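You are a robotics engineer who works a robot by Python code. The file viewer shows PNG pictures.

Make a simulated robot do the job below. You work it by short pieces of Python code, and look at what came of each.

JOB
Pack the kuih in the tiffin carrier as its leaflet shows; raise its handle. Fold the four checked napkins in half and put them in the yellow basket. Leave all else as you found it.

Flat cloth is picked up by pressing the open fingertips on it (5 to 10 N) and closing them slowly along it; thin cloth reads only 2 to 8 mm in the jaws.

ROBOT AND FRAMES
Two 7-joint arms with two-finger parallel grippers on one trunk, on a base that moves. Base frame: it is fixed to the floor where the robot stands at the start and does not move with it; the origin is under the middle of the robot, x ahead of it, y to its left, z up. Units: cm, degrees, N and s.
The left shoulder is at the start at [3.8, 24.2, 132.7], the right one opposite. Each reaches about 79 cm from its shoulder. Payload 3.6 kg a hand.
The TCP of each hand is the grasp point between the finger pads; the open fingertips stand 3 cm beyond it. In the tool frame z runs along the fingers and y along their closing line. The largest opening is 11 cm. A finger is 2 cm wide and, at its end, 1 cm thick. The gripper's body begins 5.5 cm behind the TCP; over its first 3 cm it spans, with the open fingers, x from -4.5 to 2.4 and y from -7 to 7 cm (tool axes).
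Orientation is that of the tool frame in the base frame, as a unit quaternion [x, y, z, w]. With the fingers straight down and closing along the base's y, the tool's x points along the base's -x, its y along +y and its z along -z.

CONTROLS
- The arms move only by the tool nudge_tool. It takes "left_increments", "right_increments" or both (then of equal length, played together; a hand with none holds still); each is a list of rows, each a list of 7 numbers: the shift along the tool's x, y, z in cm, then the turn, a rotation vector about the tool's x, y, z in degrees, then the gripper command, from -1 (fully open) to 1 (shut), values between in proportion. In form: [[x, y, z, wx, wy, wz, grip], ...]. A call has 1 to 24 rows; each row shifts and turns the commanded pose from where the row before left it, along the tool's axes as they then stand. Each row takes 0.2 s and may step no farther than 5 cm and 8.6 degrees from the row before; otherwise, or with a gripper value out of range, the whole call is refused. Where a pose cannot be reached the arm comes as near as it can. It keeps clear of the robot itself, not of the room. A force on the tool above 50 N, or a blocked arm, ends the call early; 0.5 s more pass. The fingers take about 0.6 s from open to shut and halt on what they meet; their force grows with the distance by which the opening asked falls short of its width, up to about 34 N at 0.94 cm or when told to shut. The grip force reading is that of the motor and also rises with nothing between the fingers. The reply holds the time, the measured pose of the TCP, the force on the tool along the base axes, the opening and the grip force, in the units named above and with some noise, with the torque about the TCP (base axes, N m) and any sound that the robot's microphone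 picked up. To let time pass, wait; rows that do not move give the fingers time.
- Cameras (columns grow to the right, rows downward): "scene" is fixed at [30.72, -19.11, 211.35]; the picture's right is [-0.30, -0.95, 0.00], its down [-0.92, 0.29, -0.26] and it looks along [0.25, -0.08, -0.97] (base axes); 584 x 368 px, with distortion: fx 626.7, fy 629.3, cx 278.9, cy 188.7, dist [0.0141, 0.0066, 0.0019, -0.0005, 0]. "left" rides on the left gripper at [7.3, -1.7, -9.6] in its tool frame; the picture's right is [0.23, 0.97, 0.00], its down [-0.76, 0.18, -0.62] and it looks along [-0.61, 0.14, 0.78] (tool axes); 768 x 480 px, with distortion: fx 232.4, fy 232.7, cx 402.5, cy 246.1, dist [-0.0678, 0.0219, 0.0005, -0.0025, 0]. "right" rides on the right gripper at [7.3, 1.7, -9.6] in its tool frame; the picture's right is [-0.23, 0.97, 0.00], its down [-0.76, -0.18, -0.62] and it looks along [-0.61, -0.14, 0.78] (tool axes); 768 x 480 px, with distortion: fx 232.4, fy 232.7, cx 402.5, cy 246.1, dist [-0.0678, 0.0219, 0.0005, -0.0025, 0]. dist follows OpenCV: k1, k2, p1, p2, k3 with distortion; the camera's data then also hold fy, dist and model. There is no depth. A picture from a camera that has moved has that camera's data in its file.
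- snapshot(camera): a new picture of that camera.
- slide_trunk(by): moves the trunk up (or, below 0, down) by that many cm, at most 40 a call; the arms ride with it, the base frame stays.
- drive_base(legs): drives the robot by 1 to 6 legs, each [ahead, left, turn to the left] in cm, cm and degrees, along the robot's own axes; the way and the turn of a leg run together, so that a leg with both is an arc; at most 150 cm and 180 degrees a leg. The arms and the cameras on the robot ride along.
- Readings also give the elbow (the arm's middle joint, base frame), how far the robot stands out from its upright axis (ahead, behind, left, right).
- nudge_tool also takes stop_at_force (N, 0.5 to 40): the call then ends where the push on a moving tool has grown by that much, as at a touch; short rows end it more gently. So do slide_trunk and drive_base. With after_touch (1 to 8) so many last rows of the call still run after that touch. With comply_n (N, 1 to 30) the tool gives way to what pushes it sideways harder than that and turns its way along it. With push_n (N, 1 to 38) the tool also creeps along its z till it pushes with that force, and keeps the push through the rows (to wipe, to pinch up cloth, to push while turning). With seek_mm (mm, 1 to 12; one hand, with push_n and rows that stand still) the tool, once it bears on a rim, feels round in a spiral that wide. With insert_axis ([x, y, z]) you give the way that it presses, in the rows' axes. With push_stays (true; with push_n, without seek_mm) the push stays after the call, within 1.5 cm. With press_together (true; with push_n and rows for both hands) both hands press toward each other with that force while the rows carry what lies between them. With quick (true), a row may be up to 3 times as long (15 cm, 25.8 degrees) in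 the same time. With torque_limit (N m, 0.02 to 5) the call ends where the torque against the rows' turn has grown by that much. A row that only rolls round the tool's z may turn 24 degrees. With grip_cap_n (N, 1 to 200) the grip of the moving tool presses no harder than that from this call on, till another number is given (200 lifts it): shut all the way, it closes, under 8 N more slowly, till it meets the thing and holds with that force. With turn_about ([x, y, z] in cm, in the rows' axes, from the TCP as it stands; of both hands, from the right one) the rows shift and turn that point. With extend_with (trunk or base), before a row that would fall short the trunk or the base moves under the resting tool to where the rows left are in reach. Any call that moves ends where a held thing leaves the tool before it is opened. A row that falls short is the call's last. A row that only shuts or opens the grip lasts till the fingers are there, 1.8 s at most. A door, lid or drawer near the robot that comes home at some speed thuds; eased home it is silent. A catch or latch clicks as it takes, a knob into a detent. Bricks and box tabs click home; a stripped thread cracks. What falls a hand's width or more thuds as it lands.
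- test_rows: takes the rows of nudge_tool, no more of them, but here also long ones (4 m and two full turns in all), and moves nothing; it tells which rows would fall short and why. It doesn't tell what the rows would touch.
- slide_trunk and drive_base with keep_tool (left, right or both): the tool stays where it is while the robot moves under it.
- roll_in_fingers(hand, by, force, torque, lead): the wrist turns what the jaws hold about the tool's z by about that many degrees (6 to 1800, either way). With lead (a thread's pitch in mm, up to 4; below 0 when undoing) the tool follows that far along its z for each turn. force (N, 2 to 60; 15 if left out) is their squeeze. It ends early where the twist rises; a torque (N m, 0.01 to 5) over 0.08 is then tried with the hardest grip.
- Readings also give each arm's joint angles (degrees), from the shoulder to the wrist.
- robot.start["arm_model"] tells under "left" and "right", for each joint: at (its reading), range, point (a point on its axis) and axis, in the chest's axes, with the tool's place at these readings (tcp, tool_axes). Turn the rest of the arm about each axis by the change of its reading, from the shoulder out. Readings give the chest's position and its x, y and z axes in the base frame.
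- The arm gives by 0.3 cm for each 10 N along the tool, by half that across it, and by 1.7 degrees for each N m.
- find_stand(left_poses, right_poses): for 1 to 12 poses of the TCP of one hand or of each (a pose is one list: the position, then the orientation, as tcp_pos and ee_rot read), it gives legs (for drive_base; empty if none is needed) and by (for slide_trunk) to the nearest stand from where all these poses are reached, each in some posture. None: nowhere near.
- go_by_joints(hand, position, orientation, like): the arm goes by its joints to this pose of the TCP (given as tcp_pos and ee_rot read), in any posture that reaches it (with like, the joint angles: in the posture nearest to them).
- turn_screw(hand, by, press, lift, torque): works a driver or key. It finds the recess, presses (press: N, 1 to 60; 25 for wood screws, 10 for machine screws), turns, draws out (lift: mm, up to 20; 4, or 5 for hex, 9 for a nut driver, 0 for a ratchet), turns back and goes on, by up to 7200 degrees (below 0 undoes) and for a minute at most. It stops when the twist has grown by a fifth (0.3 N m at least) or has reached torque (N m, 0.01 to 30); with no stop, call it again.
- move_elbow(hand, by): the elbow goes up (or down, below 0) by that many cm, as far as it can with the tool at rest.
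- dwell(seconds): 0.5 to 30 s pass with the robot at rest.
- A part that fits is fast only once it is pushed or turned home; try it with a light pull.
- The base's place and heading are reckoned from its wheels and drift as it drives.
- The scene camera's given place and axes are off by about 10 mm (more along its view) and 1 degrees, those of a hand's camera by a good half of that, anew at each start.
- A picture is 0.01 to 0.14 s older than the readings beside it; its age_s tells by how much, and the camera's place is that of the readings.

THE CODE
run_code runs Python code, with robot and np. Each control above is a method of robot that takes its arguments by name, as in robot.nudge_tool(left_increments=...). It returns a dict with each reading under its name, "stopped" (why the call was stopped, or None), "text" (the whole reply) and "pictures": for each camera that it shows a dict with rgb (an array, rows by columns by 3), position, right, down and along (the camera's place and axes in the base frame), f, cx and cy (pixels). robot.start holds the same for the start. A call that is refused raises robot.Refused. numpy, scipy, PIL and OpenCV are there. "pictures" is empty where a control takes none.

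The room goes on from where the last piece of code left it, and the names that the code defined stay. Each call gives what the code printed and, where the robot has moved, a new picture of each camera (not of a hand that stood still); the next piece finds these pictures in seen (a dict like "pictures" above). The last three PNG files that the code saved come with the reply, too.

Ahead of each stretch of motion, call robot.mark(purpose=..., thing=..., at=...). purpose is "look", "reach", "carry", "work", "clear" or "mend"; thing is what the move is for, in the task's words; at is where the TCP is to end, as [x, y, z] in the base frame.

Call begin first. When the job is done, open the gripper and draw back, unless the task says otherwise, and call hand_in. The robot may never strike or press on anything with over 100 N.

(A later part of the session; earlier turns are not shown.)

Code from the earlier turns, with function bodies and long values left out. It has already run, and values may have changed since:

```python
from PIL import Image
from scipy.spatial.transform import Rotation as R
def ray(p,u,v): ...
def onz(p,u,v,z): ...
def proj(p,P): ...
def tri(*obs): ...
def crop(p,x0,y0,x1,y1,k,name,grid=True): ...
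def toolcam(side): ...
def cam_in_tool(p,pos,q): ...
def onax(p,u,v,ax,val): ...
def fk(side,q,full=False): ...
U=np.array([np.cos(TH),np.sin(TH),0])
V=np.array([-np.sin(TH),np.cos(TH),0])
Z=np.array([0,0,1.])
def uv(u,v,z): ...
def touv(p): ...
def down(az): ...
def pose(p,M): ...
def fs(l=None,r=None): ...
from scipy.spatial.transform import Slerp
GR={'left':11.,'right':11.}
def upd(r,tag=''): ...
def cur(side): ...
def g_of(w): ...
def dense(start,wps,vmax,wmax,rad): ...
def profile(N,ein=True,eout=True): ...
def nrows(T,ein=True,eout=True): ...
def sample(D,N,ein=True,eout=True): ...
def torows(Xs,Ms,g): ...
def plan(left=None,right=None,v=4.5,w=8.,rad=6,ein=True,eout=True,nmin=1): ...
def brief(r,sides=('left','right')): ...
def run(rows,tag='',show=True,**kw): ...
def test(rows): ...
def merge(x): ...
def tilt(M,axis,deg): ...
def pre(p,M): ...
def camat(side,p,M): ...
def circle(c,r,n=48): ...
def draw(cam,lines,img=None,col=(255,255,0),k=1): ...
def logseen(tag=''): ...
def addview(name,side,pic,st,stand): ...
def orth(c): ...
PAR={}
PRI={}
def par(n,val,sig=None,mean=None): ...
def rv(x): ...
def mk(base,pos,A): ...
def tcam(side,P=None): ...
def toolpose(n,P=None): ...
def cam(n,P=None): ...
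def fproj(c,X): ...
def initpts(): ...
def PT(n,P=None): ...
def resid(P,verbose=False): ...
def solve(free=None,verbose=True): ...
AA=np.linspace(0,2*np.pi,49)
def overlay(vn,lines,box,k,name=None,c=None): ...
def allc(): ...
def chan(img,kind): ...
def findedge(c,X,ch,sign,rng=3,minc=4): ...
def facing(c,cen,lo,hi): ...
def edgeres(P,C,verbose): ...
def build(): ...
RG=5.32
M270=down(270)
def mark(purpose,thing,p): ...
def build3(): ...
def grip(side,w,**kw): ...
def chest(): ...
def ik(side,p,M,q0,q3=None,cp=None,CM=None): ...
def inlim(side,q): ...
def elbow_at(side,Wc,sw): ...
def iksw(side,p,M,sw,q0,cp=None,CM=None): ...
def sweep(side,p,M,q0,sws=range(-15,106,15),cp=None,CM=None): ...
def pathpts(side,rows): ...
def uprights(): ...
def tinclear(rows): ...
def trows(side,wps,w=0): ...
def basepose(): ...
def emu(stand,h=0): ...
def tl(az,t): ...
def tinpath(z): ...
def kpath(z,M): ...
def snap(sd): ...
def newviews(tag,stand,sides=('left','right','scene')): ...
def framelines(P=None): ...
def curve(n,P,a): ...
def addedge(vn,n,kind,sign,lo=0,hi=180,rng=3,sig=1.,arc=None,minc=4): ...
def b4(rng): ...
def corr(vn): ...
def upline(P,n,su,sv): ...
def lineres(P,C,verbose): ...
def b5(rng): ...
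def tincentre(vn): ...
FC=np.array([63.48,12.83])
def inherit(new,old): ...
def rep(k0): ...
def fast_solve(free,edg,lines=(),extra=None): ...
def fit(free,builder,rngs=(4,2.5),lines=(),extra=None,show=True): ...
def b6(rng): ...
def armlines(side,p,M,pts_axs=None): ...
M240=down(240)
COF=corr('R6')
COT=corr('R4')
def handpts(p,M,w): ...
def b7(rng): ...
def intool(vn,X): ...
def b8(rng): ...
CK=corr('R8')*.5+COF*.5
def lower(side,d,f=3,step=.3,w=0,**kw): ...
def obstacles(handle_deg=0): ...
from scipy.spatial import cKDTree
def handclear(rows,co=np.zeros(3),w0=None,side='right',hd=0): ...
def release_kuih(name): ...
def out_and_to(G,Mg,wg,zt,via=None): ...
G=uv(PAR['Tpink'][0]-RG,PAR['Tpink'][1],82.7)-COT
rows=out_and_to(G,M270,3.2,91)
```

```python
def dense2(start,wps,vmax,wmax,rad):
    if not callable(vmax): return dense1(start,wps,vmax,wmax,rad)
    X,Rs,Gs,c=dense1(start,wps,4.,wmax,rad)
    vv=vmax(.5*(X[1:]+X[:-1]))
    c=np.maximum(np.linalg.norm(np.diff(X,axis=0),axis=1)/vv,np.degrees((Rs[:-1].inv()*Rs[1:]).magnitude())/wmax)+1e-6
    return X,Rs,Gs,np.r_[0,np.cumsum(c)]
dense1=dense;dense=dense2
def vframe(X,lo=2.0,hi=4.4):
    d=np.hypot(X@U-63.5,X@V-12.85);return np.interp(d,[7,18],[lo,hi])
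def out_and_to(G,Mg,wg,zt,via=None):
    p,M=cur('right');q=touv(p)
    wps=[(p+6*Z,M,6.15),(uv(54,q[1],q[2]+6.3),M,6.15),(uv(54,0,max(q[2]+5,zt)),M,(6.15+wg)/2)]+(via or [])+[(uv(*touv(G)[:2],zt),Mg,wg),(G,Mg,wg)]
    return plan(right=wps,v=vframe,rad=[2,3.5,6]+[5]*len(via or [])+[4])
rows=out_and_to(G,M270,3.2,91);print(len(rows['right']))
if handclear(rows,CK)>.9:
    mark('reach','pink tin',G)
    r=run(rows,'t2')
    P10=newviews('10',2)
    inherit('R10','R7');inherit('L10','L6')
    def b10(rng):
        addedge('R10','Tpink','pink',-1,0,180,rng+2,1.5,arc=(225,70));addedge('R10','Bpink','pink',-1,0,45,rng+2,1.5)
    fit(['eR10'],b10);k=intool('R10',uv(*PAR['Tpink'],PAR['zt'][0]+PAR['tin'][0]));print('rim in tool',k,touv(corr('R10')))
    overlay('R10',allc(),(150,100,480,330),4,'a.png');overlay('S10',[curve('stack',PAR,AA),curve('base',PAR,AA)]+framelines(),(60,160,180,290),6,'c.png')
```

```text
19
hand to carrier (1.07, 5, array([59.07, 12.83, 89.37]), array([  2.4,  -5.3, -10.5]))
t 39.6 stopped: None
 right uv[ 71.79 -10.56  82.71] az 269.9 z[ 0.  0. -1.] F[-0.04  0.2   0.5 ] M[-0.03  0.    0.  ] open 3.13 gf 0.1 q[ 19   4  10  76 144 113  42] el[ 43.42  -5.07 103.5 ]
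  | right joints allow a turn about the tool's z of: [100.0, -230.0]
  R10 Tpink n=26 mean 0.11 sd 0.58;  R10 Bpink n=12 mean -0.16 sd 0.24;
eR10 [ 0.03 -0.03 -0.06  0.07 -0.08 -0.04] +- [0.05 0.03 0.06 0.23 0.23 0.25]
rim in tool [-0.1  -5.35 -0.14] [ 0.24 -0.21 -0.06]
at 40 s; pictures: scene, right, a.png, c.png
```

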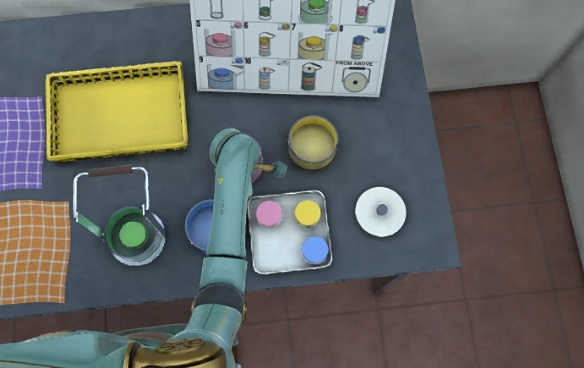

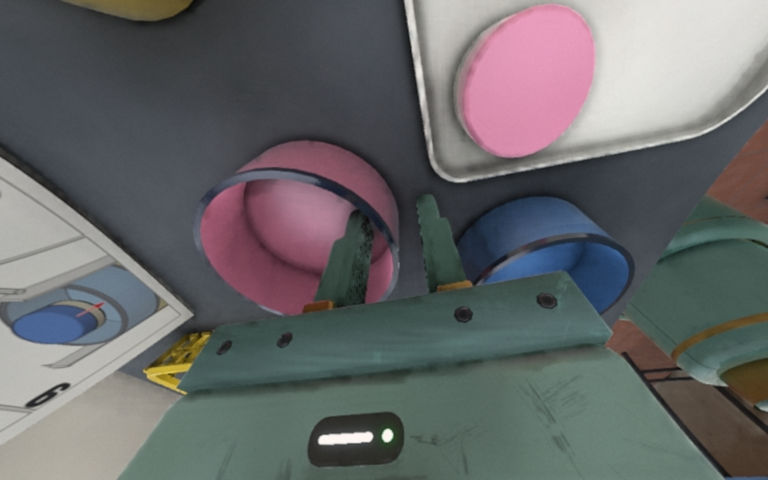

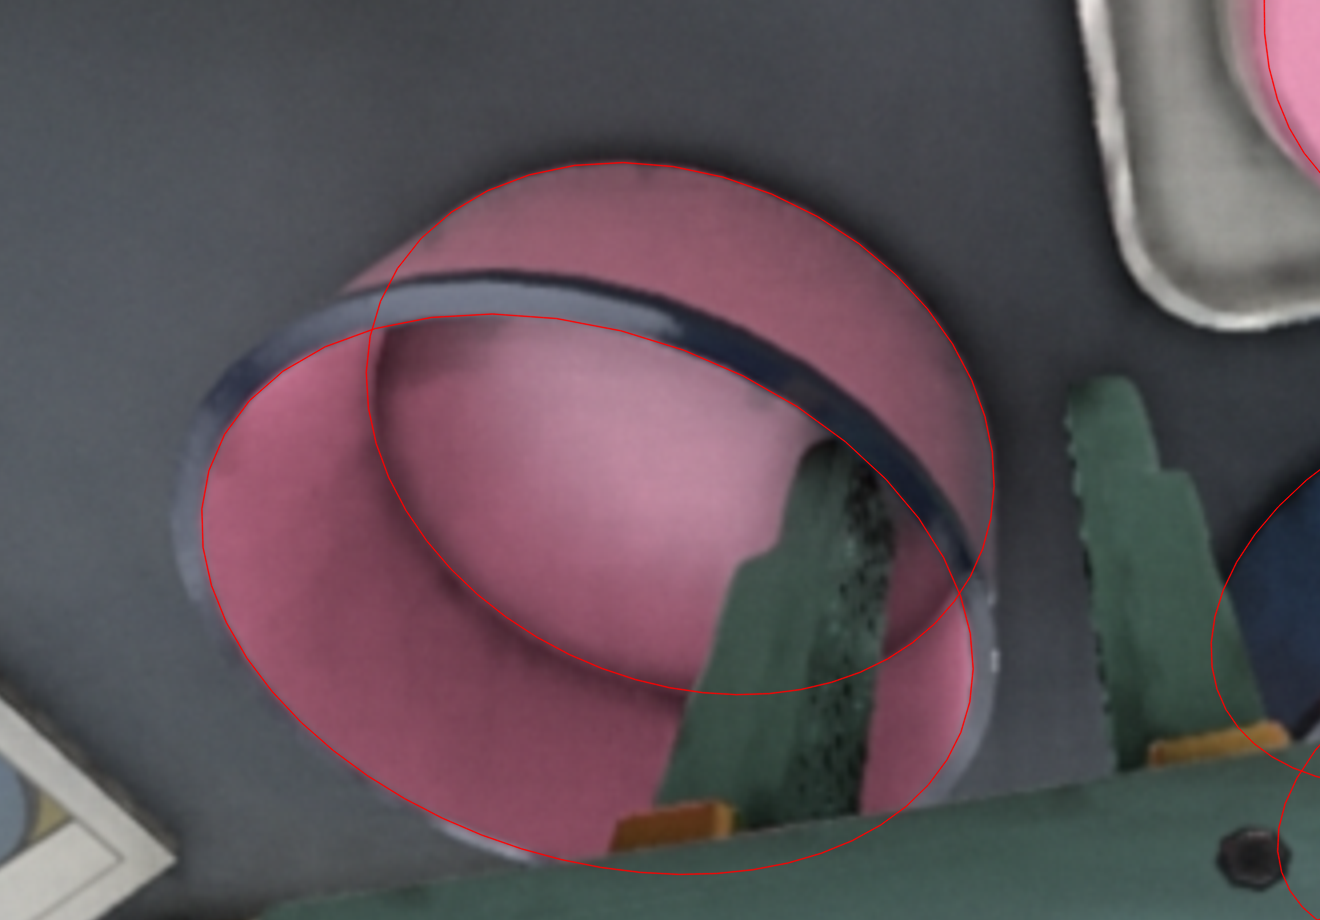

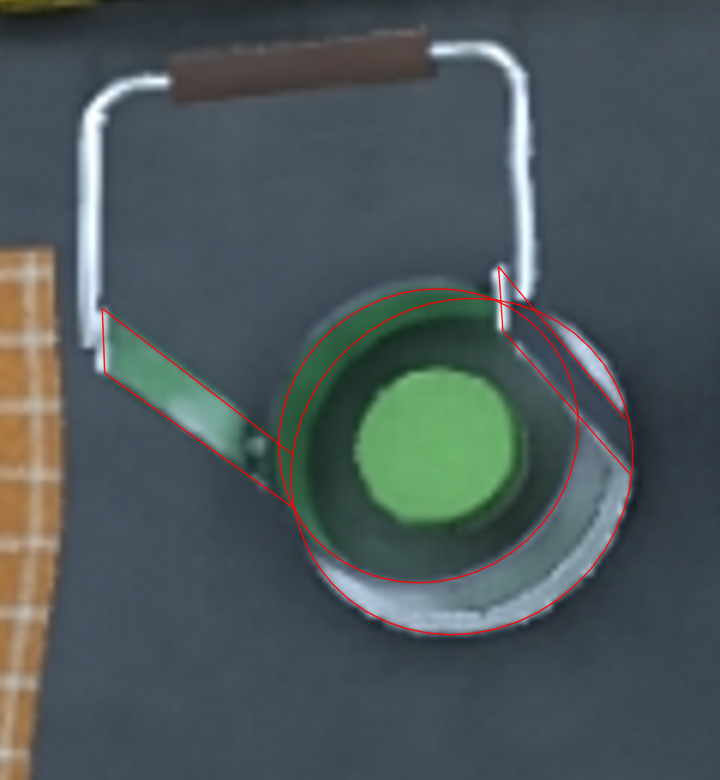

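```python
def tinclear(rows,co,others):
    pp=pathpts('right',rows);c=np.array([touv(p+co+M@np.array([0,-5.33,4.9])) for p,M in pp])
    c=np.concatenate([np.linspace(c[i],c[i+1],6) for i in range(len(c)-1)])
    ob=obstacles();best=99
    for q in c:
        m=(ob[:,2]>q[2]-.5)&(ob[:,2]<q[2]+5.6)
        if m.any(): best=min(best,np.linalg.norm(ob[m,:2]-q[:2],axis=1).min()-5.5)
    print('tin to carrier %.2f'%best)
    for n,(cen,top) in others.items():
        m=np.linalg.norm(c[:,:2]-cen,axis=1)<11.3
        if m.any(): print(' over',n,'min gap %.1f'%(c[m,2].min()-top))
    return best
def tin_to_entry(ztop):
    p,M=cur('right');q=touv(p);ze=ztop+2+4.9
    E=uv(FC[0]-5.5-5.31,FC[1]-.05,ze)-COF
    return plan(right=[(p+min(9.5,max(8.5,ze-q[2]))*Z,M270,0),(uv(49.3,-1,ze+.3),M270,0),(uv(49.3,12.3,ze),M270,0),(E,M270,0)],v=lambda X:np.interp(np.hypot(X@U-52,X@V-12.85),[3,14],[2.6,4.4]),rad=[4,6,2.5])
mark('reach','pink tin',cur('right')[0])
r=run({'right':[[float(k[0])+.04,float(k[1])+5.31,0,0,0,0,g_of(2)],[0,0,0,0,0,0,1]]},grip_cap_n=200)
rows=tin_to_entry(83.5)
a=tinclear(rows,COF,dict(blue=(PAR['Tblue'],83),stack=(FC,83.5)));b=handclear(rows,COF);test(rows)
```

```text
t 40.3 stopped: None
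 right uv[ 71.84 -10.49  82.65] az 269.9 z[ 0.  0. -1.] F[-0.12  0.08  1.8 ] M[-0.01  0.12  0.04] open 0.29 gf 33.7 q[ 19   4  10  76 144 112  42] el[ 43.49  -4.95 103.49]
  | right joints allow a turn about the tool's z of: [100.0, -230.0]
tin to carrier 1.78
 over blue min gap 3.0
 over stack min gap 2.0
hand to carrier (5.59, 13, array([52.67, 12.78, 90.4 ]), array([ 2.4, -5.3, -5.5]))
14 rows: every row is in reach
at 40 s; pictures: scene, right
```

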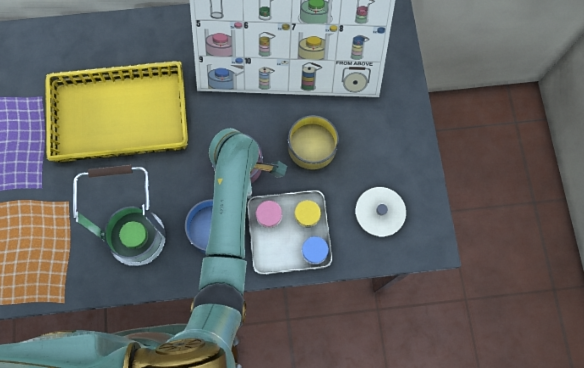

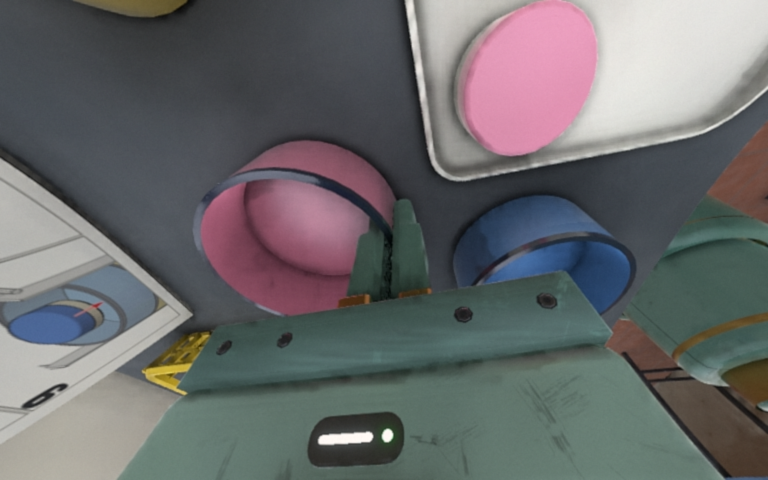

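```python
mark('carry','pink tin',uv(58.2,12.85,88))
r=run(rows,'t2e')
def entry_fit(tag,col,below,prevR):
    P=newviews(tag,2);Rn,Ln,Sn='R'+tag,'L'+tag,'S'+tag
    inherit(Rn,prevR);inherit(Ln,'L6');PAR['held'+Rn]=np.array([-.05,-5.31,-.16,0,0]);PRI['held'+Rn]=(PAR['held'+Rn].copy(),np.array([.3,.1,.3,1,1]))
    def b(rng):
        addedge(Rn,'H'+Rn,col,-1,0,180,rng+1,1.5,arc=(225,70))
        addedge(Rn,'stack',below,-1,0,180,rng+1,1.5,arc=(275,335))
        addedge(Ln,'I'+Rn,col,-1,0,50,rng,.7);addedge(Ln,'H'+Rn,col,-1,0,180,rng,.7,arc=(270,350))
        addedge(Sn,'H'+Rn,col,-1,0,180,3,.7,arc=(290,40))
    fit(['e'+Rn,'held'+Rn],b);print(tincentre(Rn),'corr',touv(corr(Rn)))
    hl=[curve('H'+Rn,PAR,AA),curve('I'+Rn,PAR,AA),curve('stack',PAR,AA),curve('base',PAR,AA)]+framelines()
    overlay(Rn,hl,(0,60,480,340),3,'a.png')
    A=overlay(Ln,hl,(320,120,480,300),5);B=overlay(Sn,hl,(50,170,180,290),6)
    Image.fromarray(np.hstack([A,np.pad(B,((0,A.shape[0]-B.shape[0]),(0,0),(0,0)))])).save('b.png')
entry_fit('11','pink','green','R5')
```

```text
t 43.6 stopped: None
 right uv[52.3  12.97 90.06] az 270.2 z[-0.  0. -1.] F[-0.35  0.24 -0.7 ] M[-0.03  0.04  0.  ] open 0.29 gf 33.7 q[-10  -1 -30 121 116 143  60] el[ 27.53  -0.06 101.71]
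  | right joints allow a turn about the tool's z of: [0.0, -290.0]
  R11 HR11 n=26 mean 0.04 sd 0.63;  R11 stack n=6 mean 0.44 sd 0.43;  L11 IR11 n=13 mean 0.17 sd 0.38;  L11 HR11 n=11 mean 0.37 sd 0.26;  S11 HR11 n=15 mean -0.05 sd 0.43;
eR11 [-0.06 -0.22  0.19  0.23 -0.34 -0.05] +- [0.1  0.06 0.1  0.22 0.24 0.27]
heldR11 [-0.1  -5.39 -0.11 -0.32 -0.62] +- [0.03 0.09 0.09 0.56 0.48]
(array([57.91, 12.7 , 90.38]), array([-0.  ,  0.02, -1.  ])) corr [ 0.23 -0.37  0.19]
at 44 s; pictures: scene, right, a.png, b.png
```

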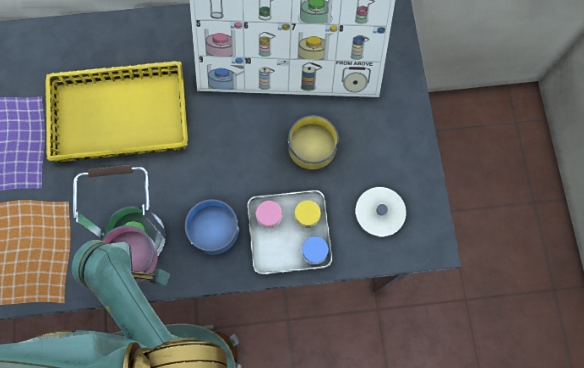

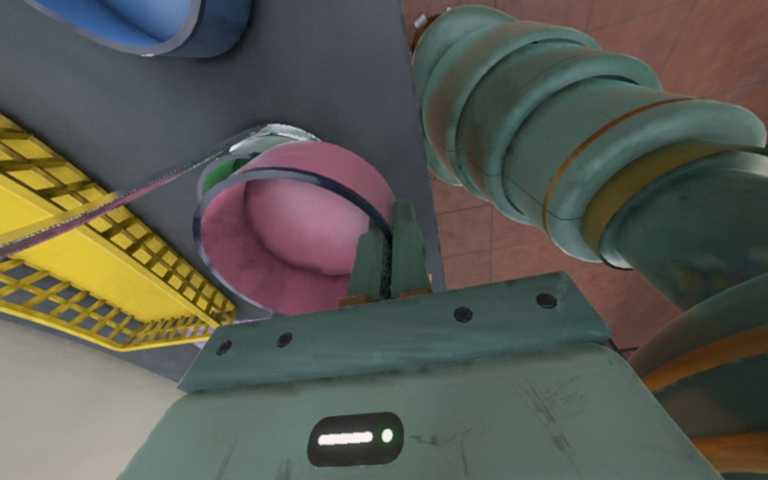

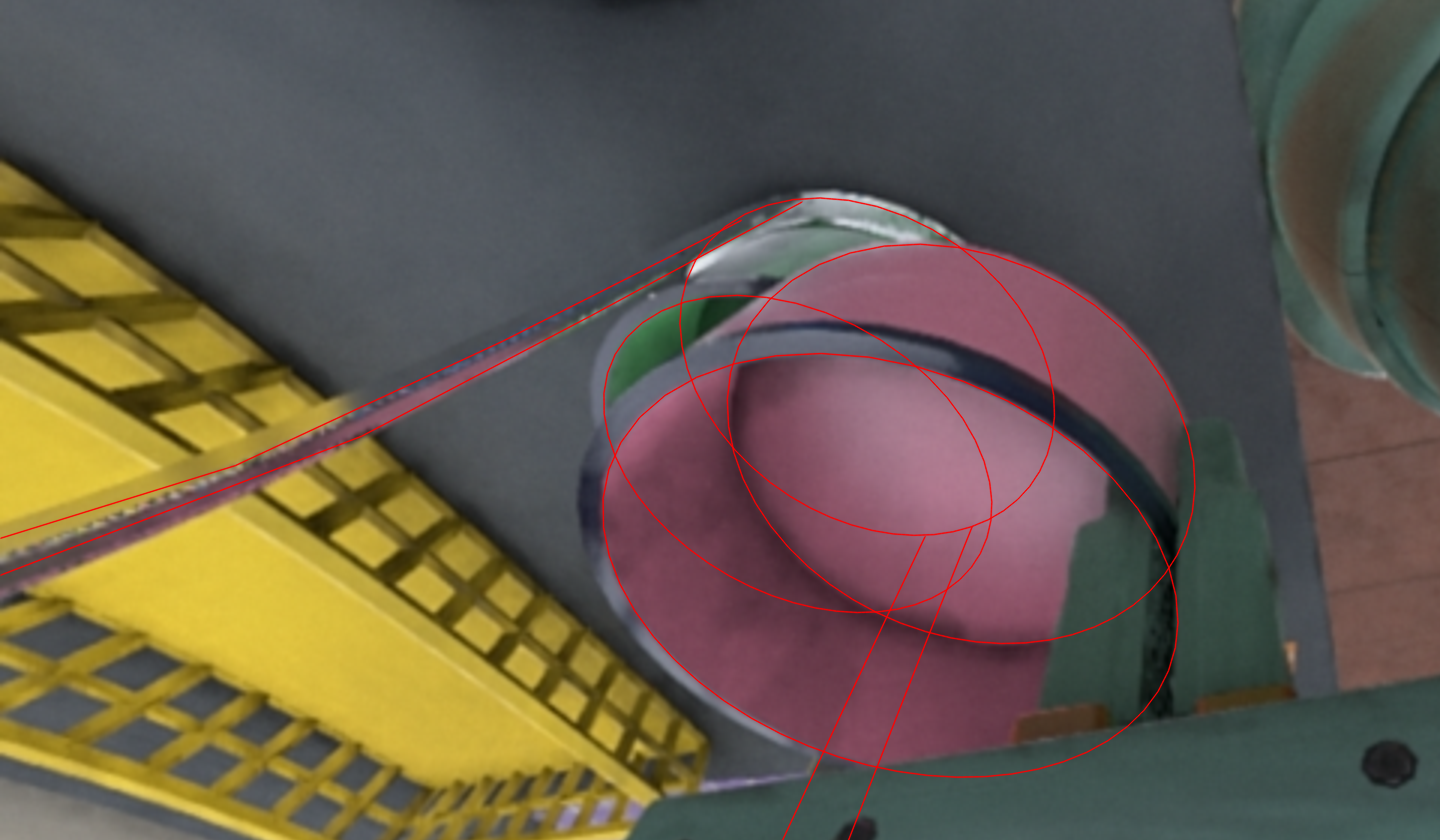

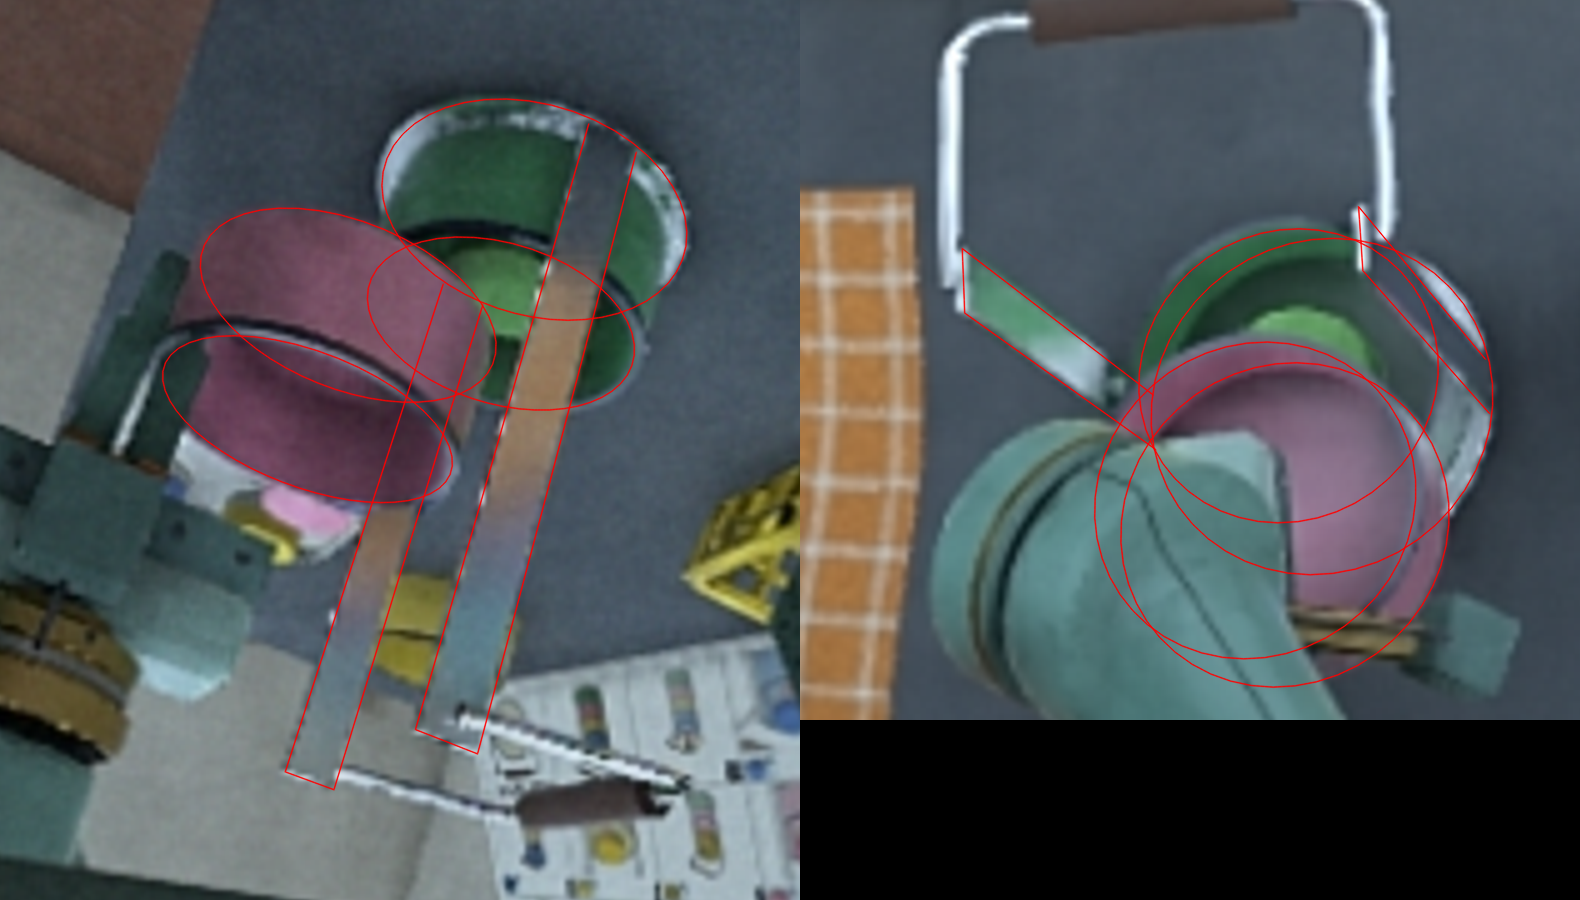

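```python
def seat(tag,zrim,target):
    tc,ax=tincentre('R'+tag);p,M=cur('right');cb=tc[:2]+ax[:2]*2.5
    d=uv(target[0]-cb[0]-.03,target[1]-cb[1]-.03,0);dz=tc[2]-zrim
    rows=plan(right=[(p+d-(dz-1.5)*Z,M,0),(p+d-(dz+.9)*Z,M,0)],v=.55,rad=.7,eout=False)
    return run(rows,'seat',stop_at_force=4)
r=seat('11',88.06,(63.5,12.85))
def seat_fit(tag,prev,col):
    P=newviews(tag,2);Rn,Ln,Sn='R'+tag,'L'+tag,'S'+tag
    inherit(Rn,'R'+prev);inherit(Ln,'L6')
    def b(rng):
        addedge(Rn,'H'+Rn,col,-1,0,180,3,1.5,arc=(225,70));addedge(Rn,'base','lum',-1,0,180,rng+1,1.5,arc=(200,255))
        addedge(Ln,'H'+Rn,col,-1,0,180,rng,.7,arc=(280,0));addedge(Sn,'H'+Rn,col,-1,0,180,3,.7,arc=(320,40))
    fit(['e'+Rn,'held'+Rn],b);print(tincentre(Rn),'corr',touv(corr(Rn)))
    hl=[curve('H'+Rn,PAR,AA),curve('base',PAR,AA)]
    overlay(Rn,hl,(150,80,450,330),4,'a.png');overlay(Ln,hl,(330,120,480,300),6,'b.png')
seat_fit('12','11','pink')
```

```text
t 47.4 stopped: stopped in row 15 (right hand): the force on the tool changed by as much as was asked; the commanded pose now lies on the row's line, as far along as the tool got
 right uv[57.94 13.12 87.59] az 270.1 z[ 0.  0. -1.] F[ 0.67 -0.28  0.2 ] M[0.   0.08 0.01] open 0.29 gf 34.6 q[ -1  -2 -27 109 126 134  66] el[ 32.47   0.21 101.4 ]
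  | right joints allow a turn about the tool's z of: [0.0, -280.0]
  | stopped in row 15 (right hand): the force on the tool changed by as much as was asked; the commanded pose now lies on the row's line, as far along as the tool got
  R12 HR12 n=25 mean -0.04 sd 0.21;  R12 base n=8 mean -0.33 sd 0.31;  L12 HR12 n=9 mean 0.07 sd 0.43;  S12 HR12 n=11 mean 0.01 sd 0.27;
eR12 [ 0.03 -0.1   0.25  0.27 -0.41 -0.04] +- [0.07 0.07 0.1  0.25 0.25 0.25]
heldR12 [-0.08 -5.32 -0.18 -0.29  0.15] +- [0.03 0.07 0.07 0.61 0.56]
(array([63.56, 12.95, 88.07]), array([ 0.,  0., -1.])) corr [ 0.3  -0.25  0.25]
at 47 s; pictures: scene, right, a.png, b.png
```

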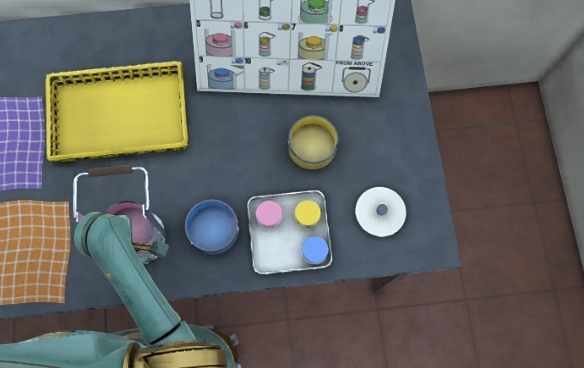

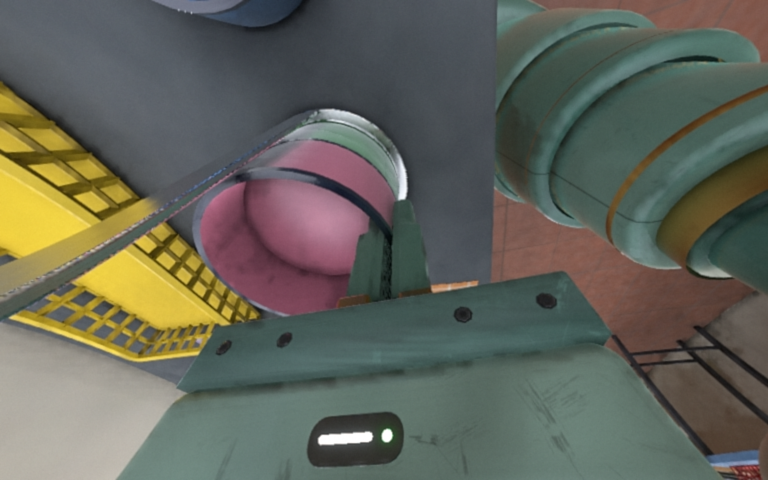

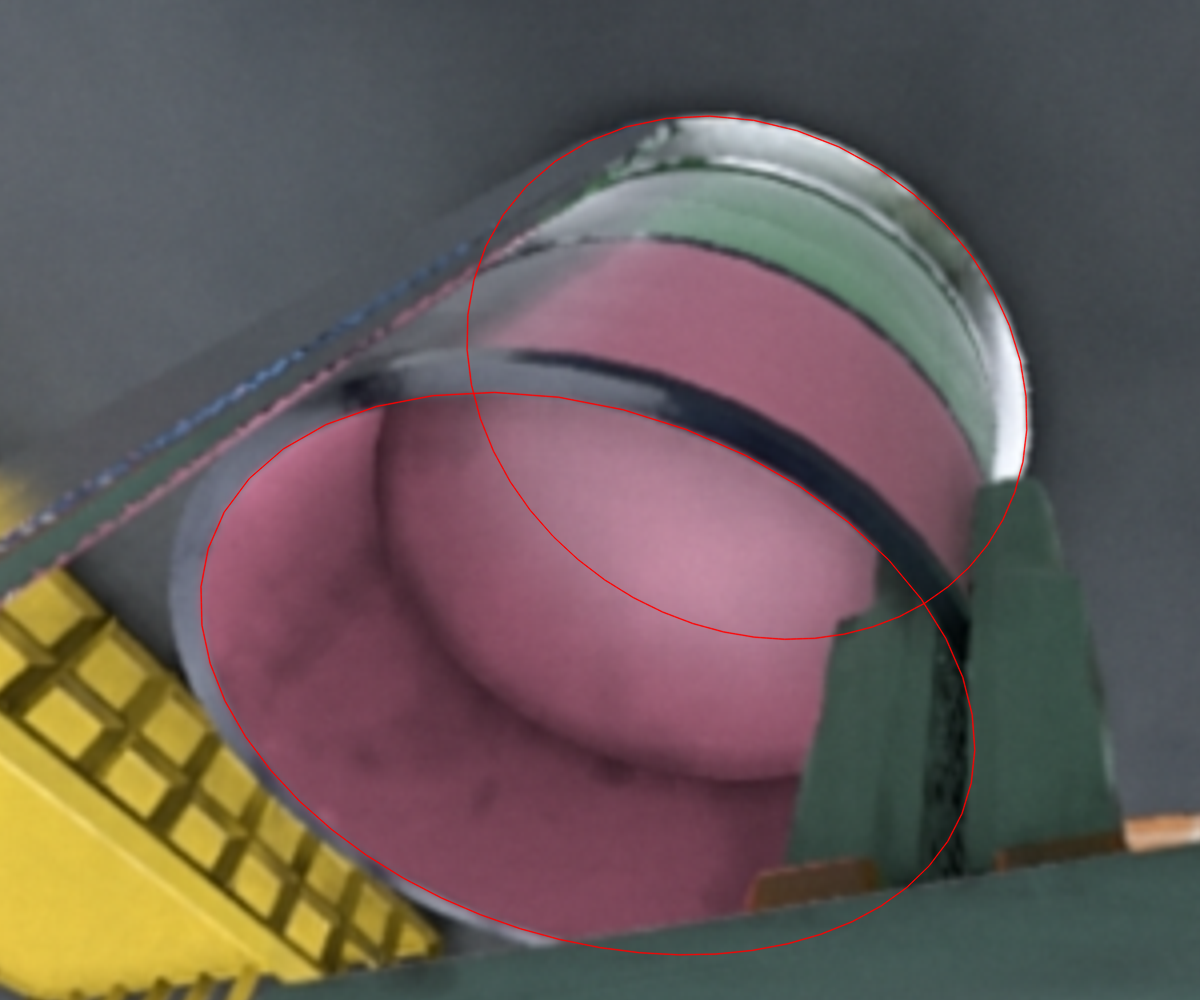

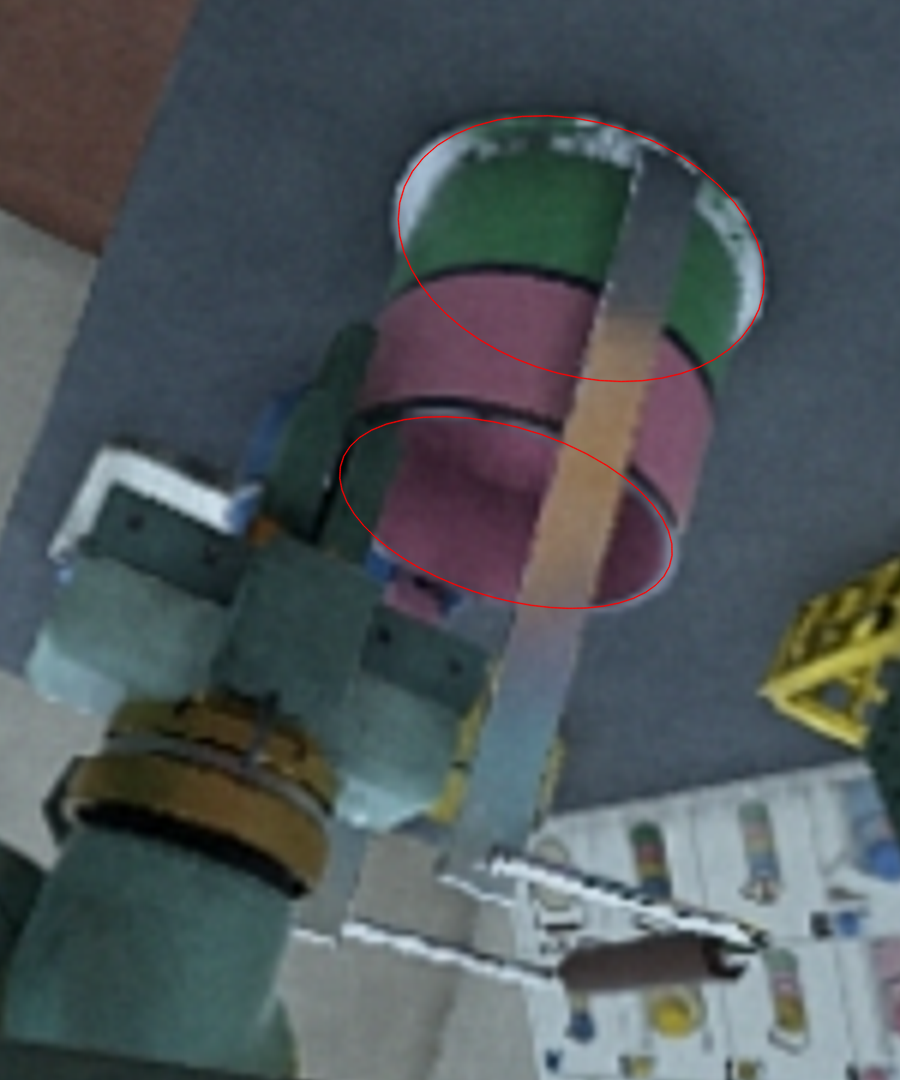

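```python
cS=cam('S')
traypx=[(247.6,203),(249.5,198.5),(254,196.3),(285,193.4),(316,190.3),(321,192),(323.6,197),(327.5,228),(331,258),(329.5,263.5),(324,266.7),(295,270),(263,273.3),(257,272),(254,267),(250.5,235),(247.6,203)]
ims=[]
for vn,box in(('R10',(380,0,768,200)),('R7',(130,0,518,320))):
    L_=[[onz(cS,u,v,z) for u,v in traypx] for z in(78.5,79.3)]
    ims.append(overlay(vn,L_,box,3))
Image.fromarray(np.vstack(ims)).save('a.png')
print([touv(onz(cS,u,v,79))[:2] for u,v in traypx[::2]])
```

```text
[array([ 67.77, -11.8 ]), array([ 69.1 , -13.36]), array([ 68.79, -27.01]), array([ 67.08, -28.45]), array([ 53.65, -28.11]), array([ 52.  , -26.37]), array([ 52.2 , -13.36]), array([ 53.76, -11.62]), array([ 67.77, -11.8 ])]
at 47 s; pictures: a.png
```

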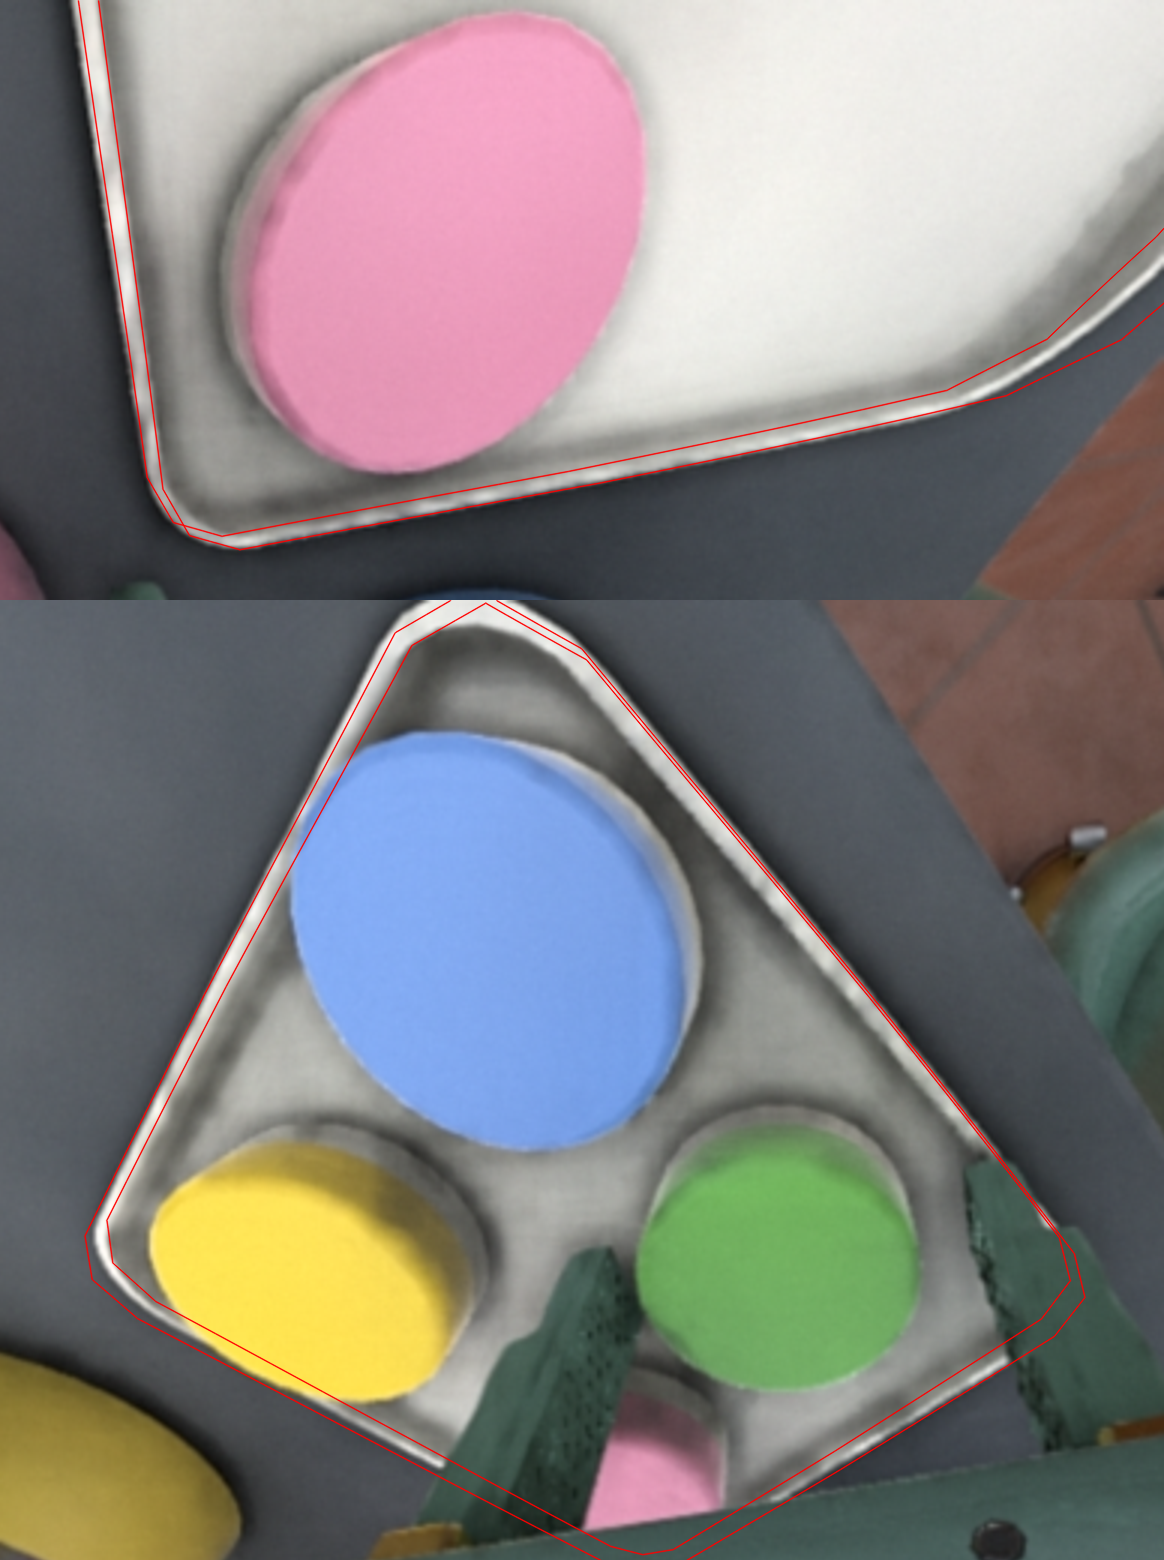

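```python
def release_tin(name):
    mark('clear',name,uv(54,12,cur('right')[0][2]+7))
    return run({'right':[[0,0,.05,0,0,0,g_of(1.2)],[0,0,0,0,0,0,g_of(2.2)],[0,0,0,0,0,0,g_of(2.2)]]})
def tin_to_kuih(col,co):
    G=uv(*PAR['K'+col],82.5)-co;p,M=cur('right');z=p[2]
    return G,plan(right=[(p+6.5*Z,M270,2.2),(uv(54,11.5,z+7),M270,3),(uv(54,0,max(z+5,90)),down(258),6),(G+7.5*Z,M240,7.3),(G,M240,7.3)],v=lambda X:vframe(X,3,4.4),rad=[2,3,6,4])
def kuih_fit(tag,col,prev='R7'):
    P=newviews(tag,2);Rn='R'+tag;inherit(Rn,prev);inherit('L'+tag,'L6')
    fit(['e'+Rn],lambda rng:addedge(Rn,'K'+col,col,-1,70,180,rng+1,1.5))
    k=intool(Rn,uv(*PAR['K'+col],PAR['zt'][0]+PAR['kuih'][0]));print('kuih top in tool',k,'corr',touv(corr(Rn)))
    hl=[curve('stack',PAR,AA),curve('base',PAR,AA)]+framelines()
    overlay(Rn,[curve('K'+col,PAR,AA)],(280,130,520,320),4,'a.png')
    A=overlay('L'+tag,hl,(360,120,480,300),5);B=overlay('S'+tag,hl,(50,150,180,280),6)
    Image.fromarray(np.hstack([A,np.pad(B,((0,A.shape[0]-B.shape[0]),(0,0),(0,0)))])).save('b.png')
    return k
r=release_tin('pink tin')
G,rows=tin_to_kuih('pink',corr('R7')*.6+corr('R10')*.4)
if handclear(rows,COF)>1.5:
    mark('reach','pink kuih',G);r=run(rows,'k2')
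    PAR['stack'][:]=[63.52,12.88,10.3,5.16]
    k=kuih_fit('13','pink')
```

```text
t 48.5 stopped: None
 right uv[57.91 13.12 87.49] az 270.1 z[ 0. -0. -1.] F[-0.02  0.1   0.3 ] M[-0.01  0.01  0.01] open 2.2 gf 0.0 q[ -1  -2 -27 109 126 134  66] el[ 32.37   0.3  101.41]
  | right joints allow a turn about the tool's z of: [0.0, -280.0]
hand to carrier (2.53, 3, array([55.85, 11.6 , 94.5 ]), array([ 2.4, -5.3, -5.5]))
t 51.7 stopped: None
 right uv[ 64.46 -15.92  82.47] az 240.0 z[ 0.  0. -1.] F[0.49 0.1  0.7 ] M[-0.01  0.06  0.01] open 7.13 gf 0.1 q[  7   7  18  89 146 116  63] el[ 36.99  -6.64 101.98]
  | right joints allow a turn about the tool's z of: [70.0, -250.0]
  R13 Kpink n=29 mean -0.02 sd 0.19;
eR13 [-0.09  0.07  0.04 -0.01 -0.06 -0.03] +- [0.08 0.05 0.09 0.25 0.25 0.25]
kuih top in tool [-0.04 -0.06  1.71] corr [ 0.1  -0.12  0.04]
at 52 s; pictures: scene, right, a.png, b.png
```

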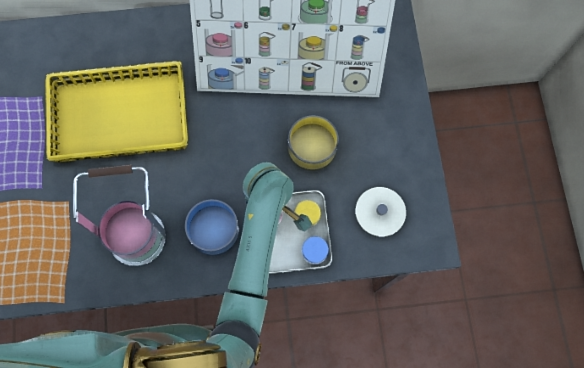

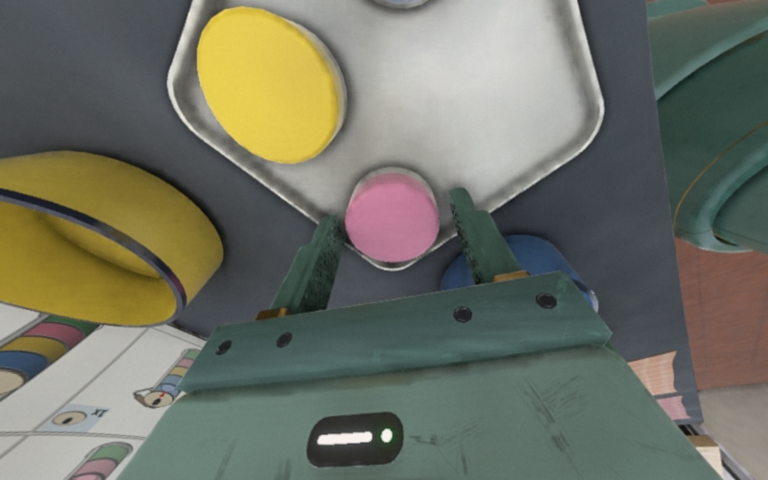

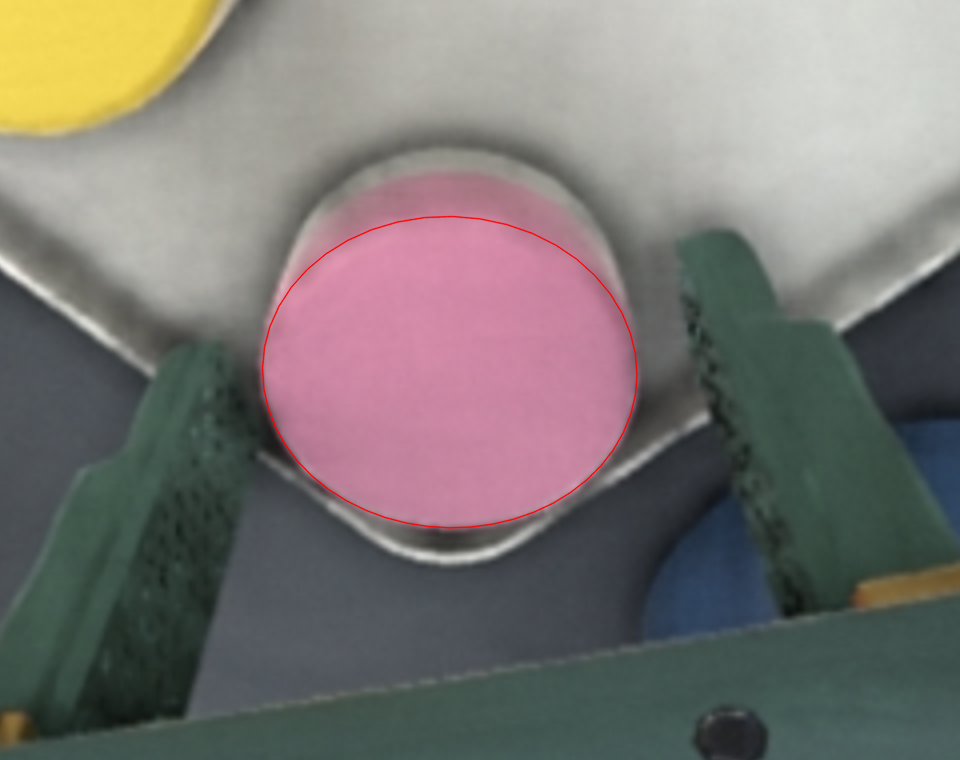

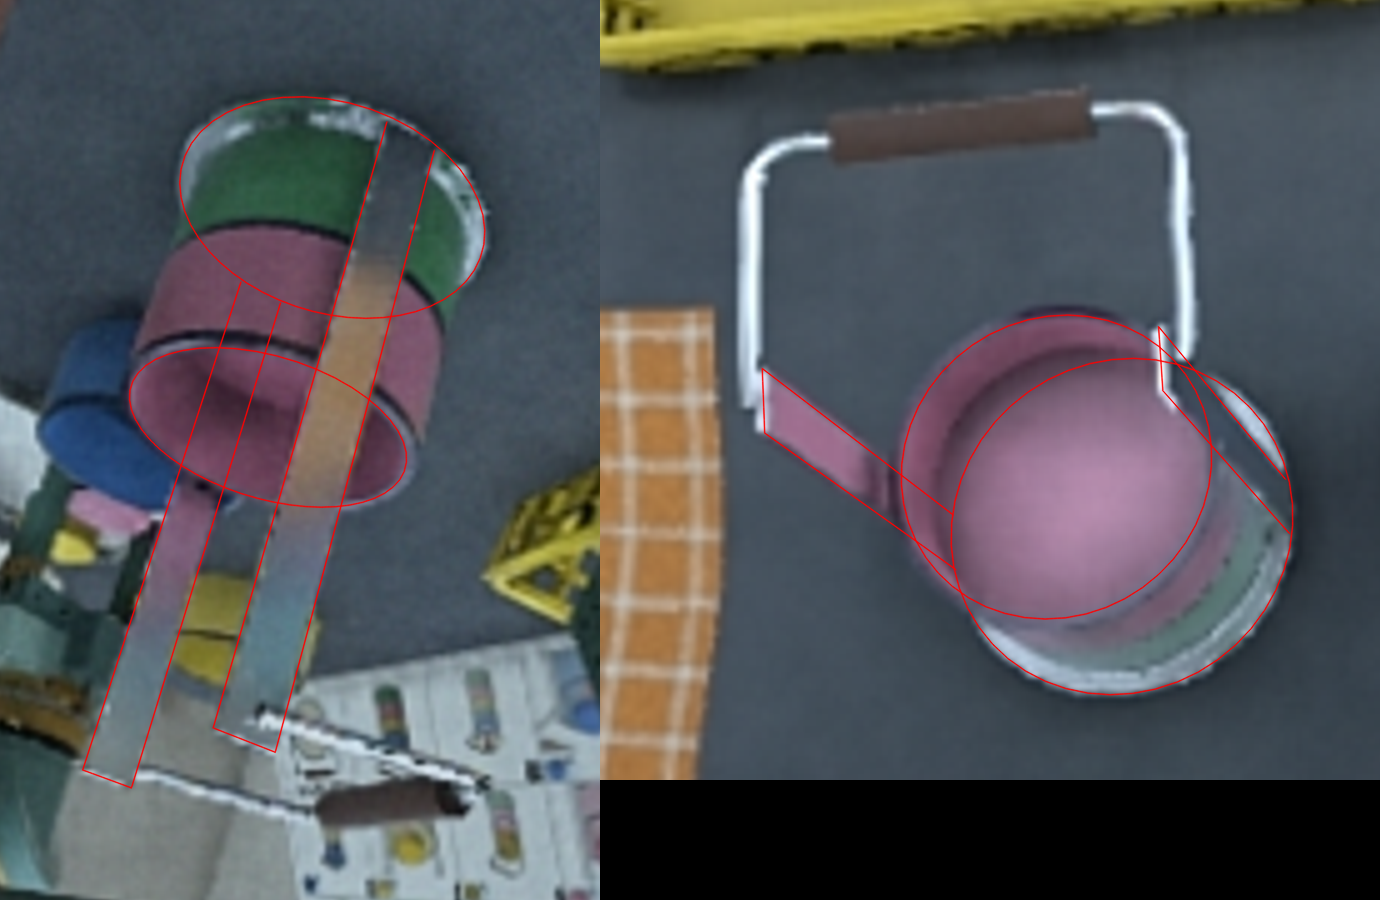

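```python
def kuih_path(zrim,kz):
    p,M=cur('right');ze=zrim+4.4+kz
    zt=zrim-.45+(kz-1.6)   # told z at touch
    return plan(right=[(p+8*Z,M240,0),(uv(54,-2,ze),M240,0),(uv(54.3,12.85,ze)-CK,M240,0),(uv(63.5,12.85,ze)-CK,M240,0),(uv(63.5,12.85,0)-CK*[1,1,0]+(zt+1.1)*Z,M240,0)],v=lambda X:vframe(X,1.9,4.4),rad=[4,6,3,1.2])
r=run({'right':[[float(k[0]),float(k[1]),0,0,0,0,g_of(6.4)],[0,0,0,0,0,0,1]]},grip_cap_n=5)
rows=kuih_path(88.06,k[2]);print(len(rows['right']))
cl=handclear(rows,CK,5.4);tt=robot.test_rows(right_increments=rows['right'])['text'];print(tt)
if cl>.9 and tt.startswith('every') and 5<r['right_opening']<5.7:
    mark('carry','pink kuih',uv(63.5,12.85,87.9))
    r=run(rows,'k2in')
    if not r['stopped']: r=lower('right',1.8,2.5)
```

```text
t 53.3 stopped: None
 right uv[ 64.56 -15.92  82.48] az 239.9 z[ 0.  0. -1.] F[-0.33  0.14  0.3 ] M[-0.01 -0.04  0.  ] open 5.42 gf 5.9 q[  7   6  19  89 145 116  62] el[ 37.3   -6.18 102.  ]
  | right joints allow a turn about the tool's z of: [70.0, -250.0]
19
hand to carrier (1.07, 15, array([62.55, 12.85, 93.94]), array([-4.5,  1.7, -5.5]))
every row is in reach
t 57.5 stopped: None
 right uv[63.19 13.16 88.78] az 240.4 z[-0.  0. -1.] F[ 0.8   0.06 -0.5 ] M[0.   0.1  0.01] open 5.22 gf 5.2 q[  8  -3 -26 101 128 138  93] el[ 37.64   0.76 101.91]
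  | right joints allow a turn about the tool's z of: [0.0, -300.0]
t 58.7 stopped: stopped in row 3 (right hand): the force on the tool changed by as much as was asked; the commanded pose now lies on the row's line, as far along as the tool got
 right uv[63.16 13.12 88.48] az 240.4 z[-0.  0. -1.] F[0.   0.51 0.5 ] M[-0.02 -0.05  0.01] open 5.22 gf 5.5 q[  8  -4 -25 101 128 136  93] el[ 37.52   1.01 101.89]
  | right joints allow a turn about the tool's z of: [0.0, -300.0]
  | stopped in row 3 (right hand): the force on the tool changed by as much as was asked; the commanded pose now lies on the row's line, as far along as the tool got
at 59 s; pictures: scene, right
```

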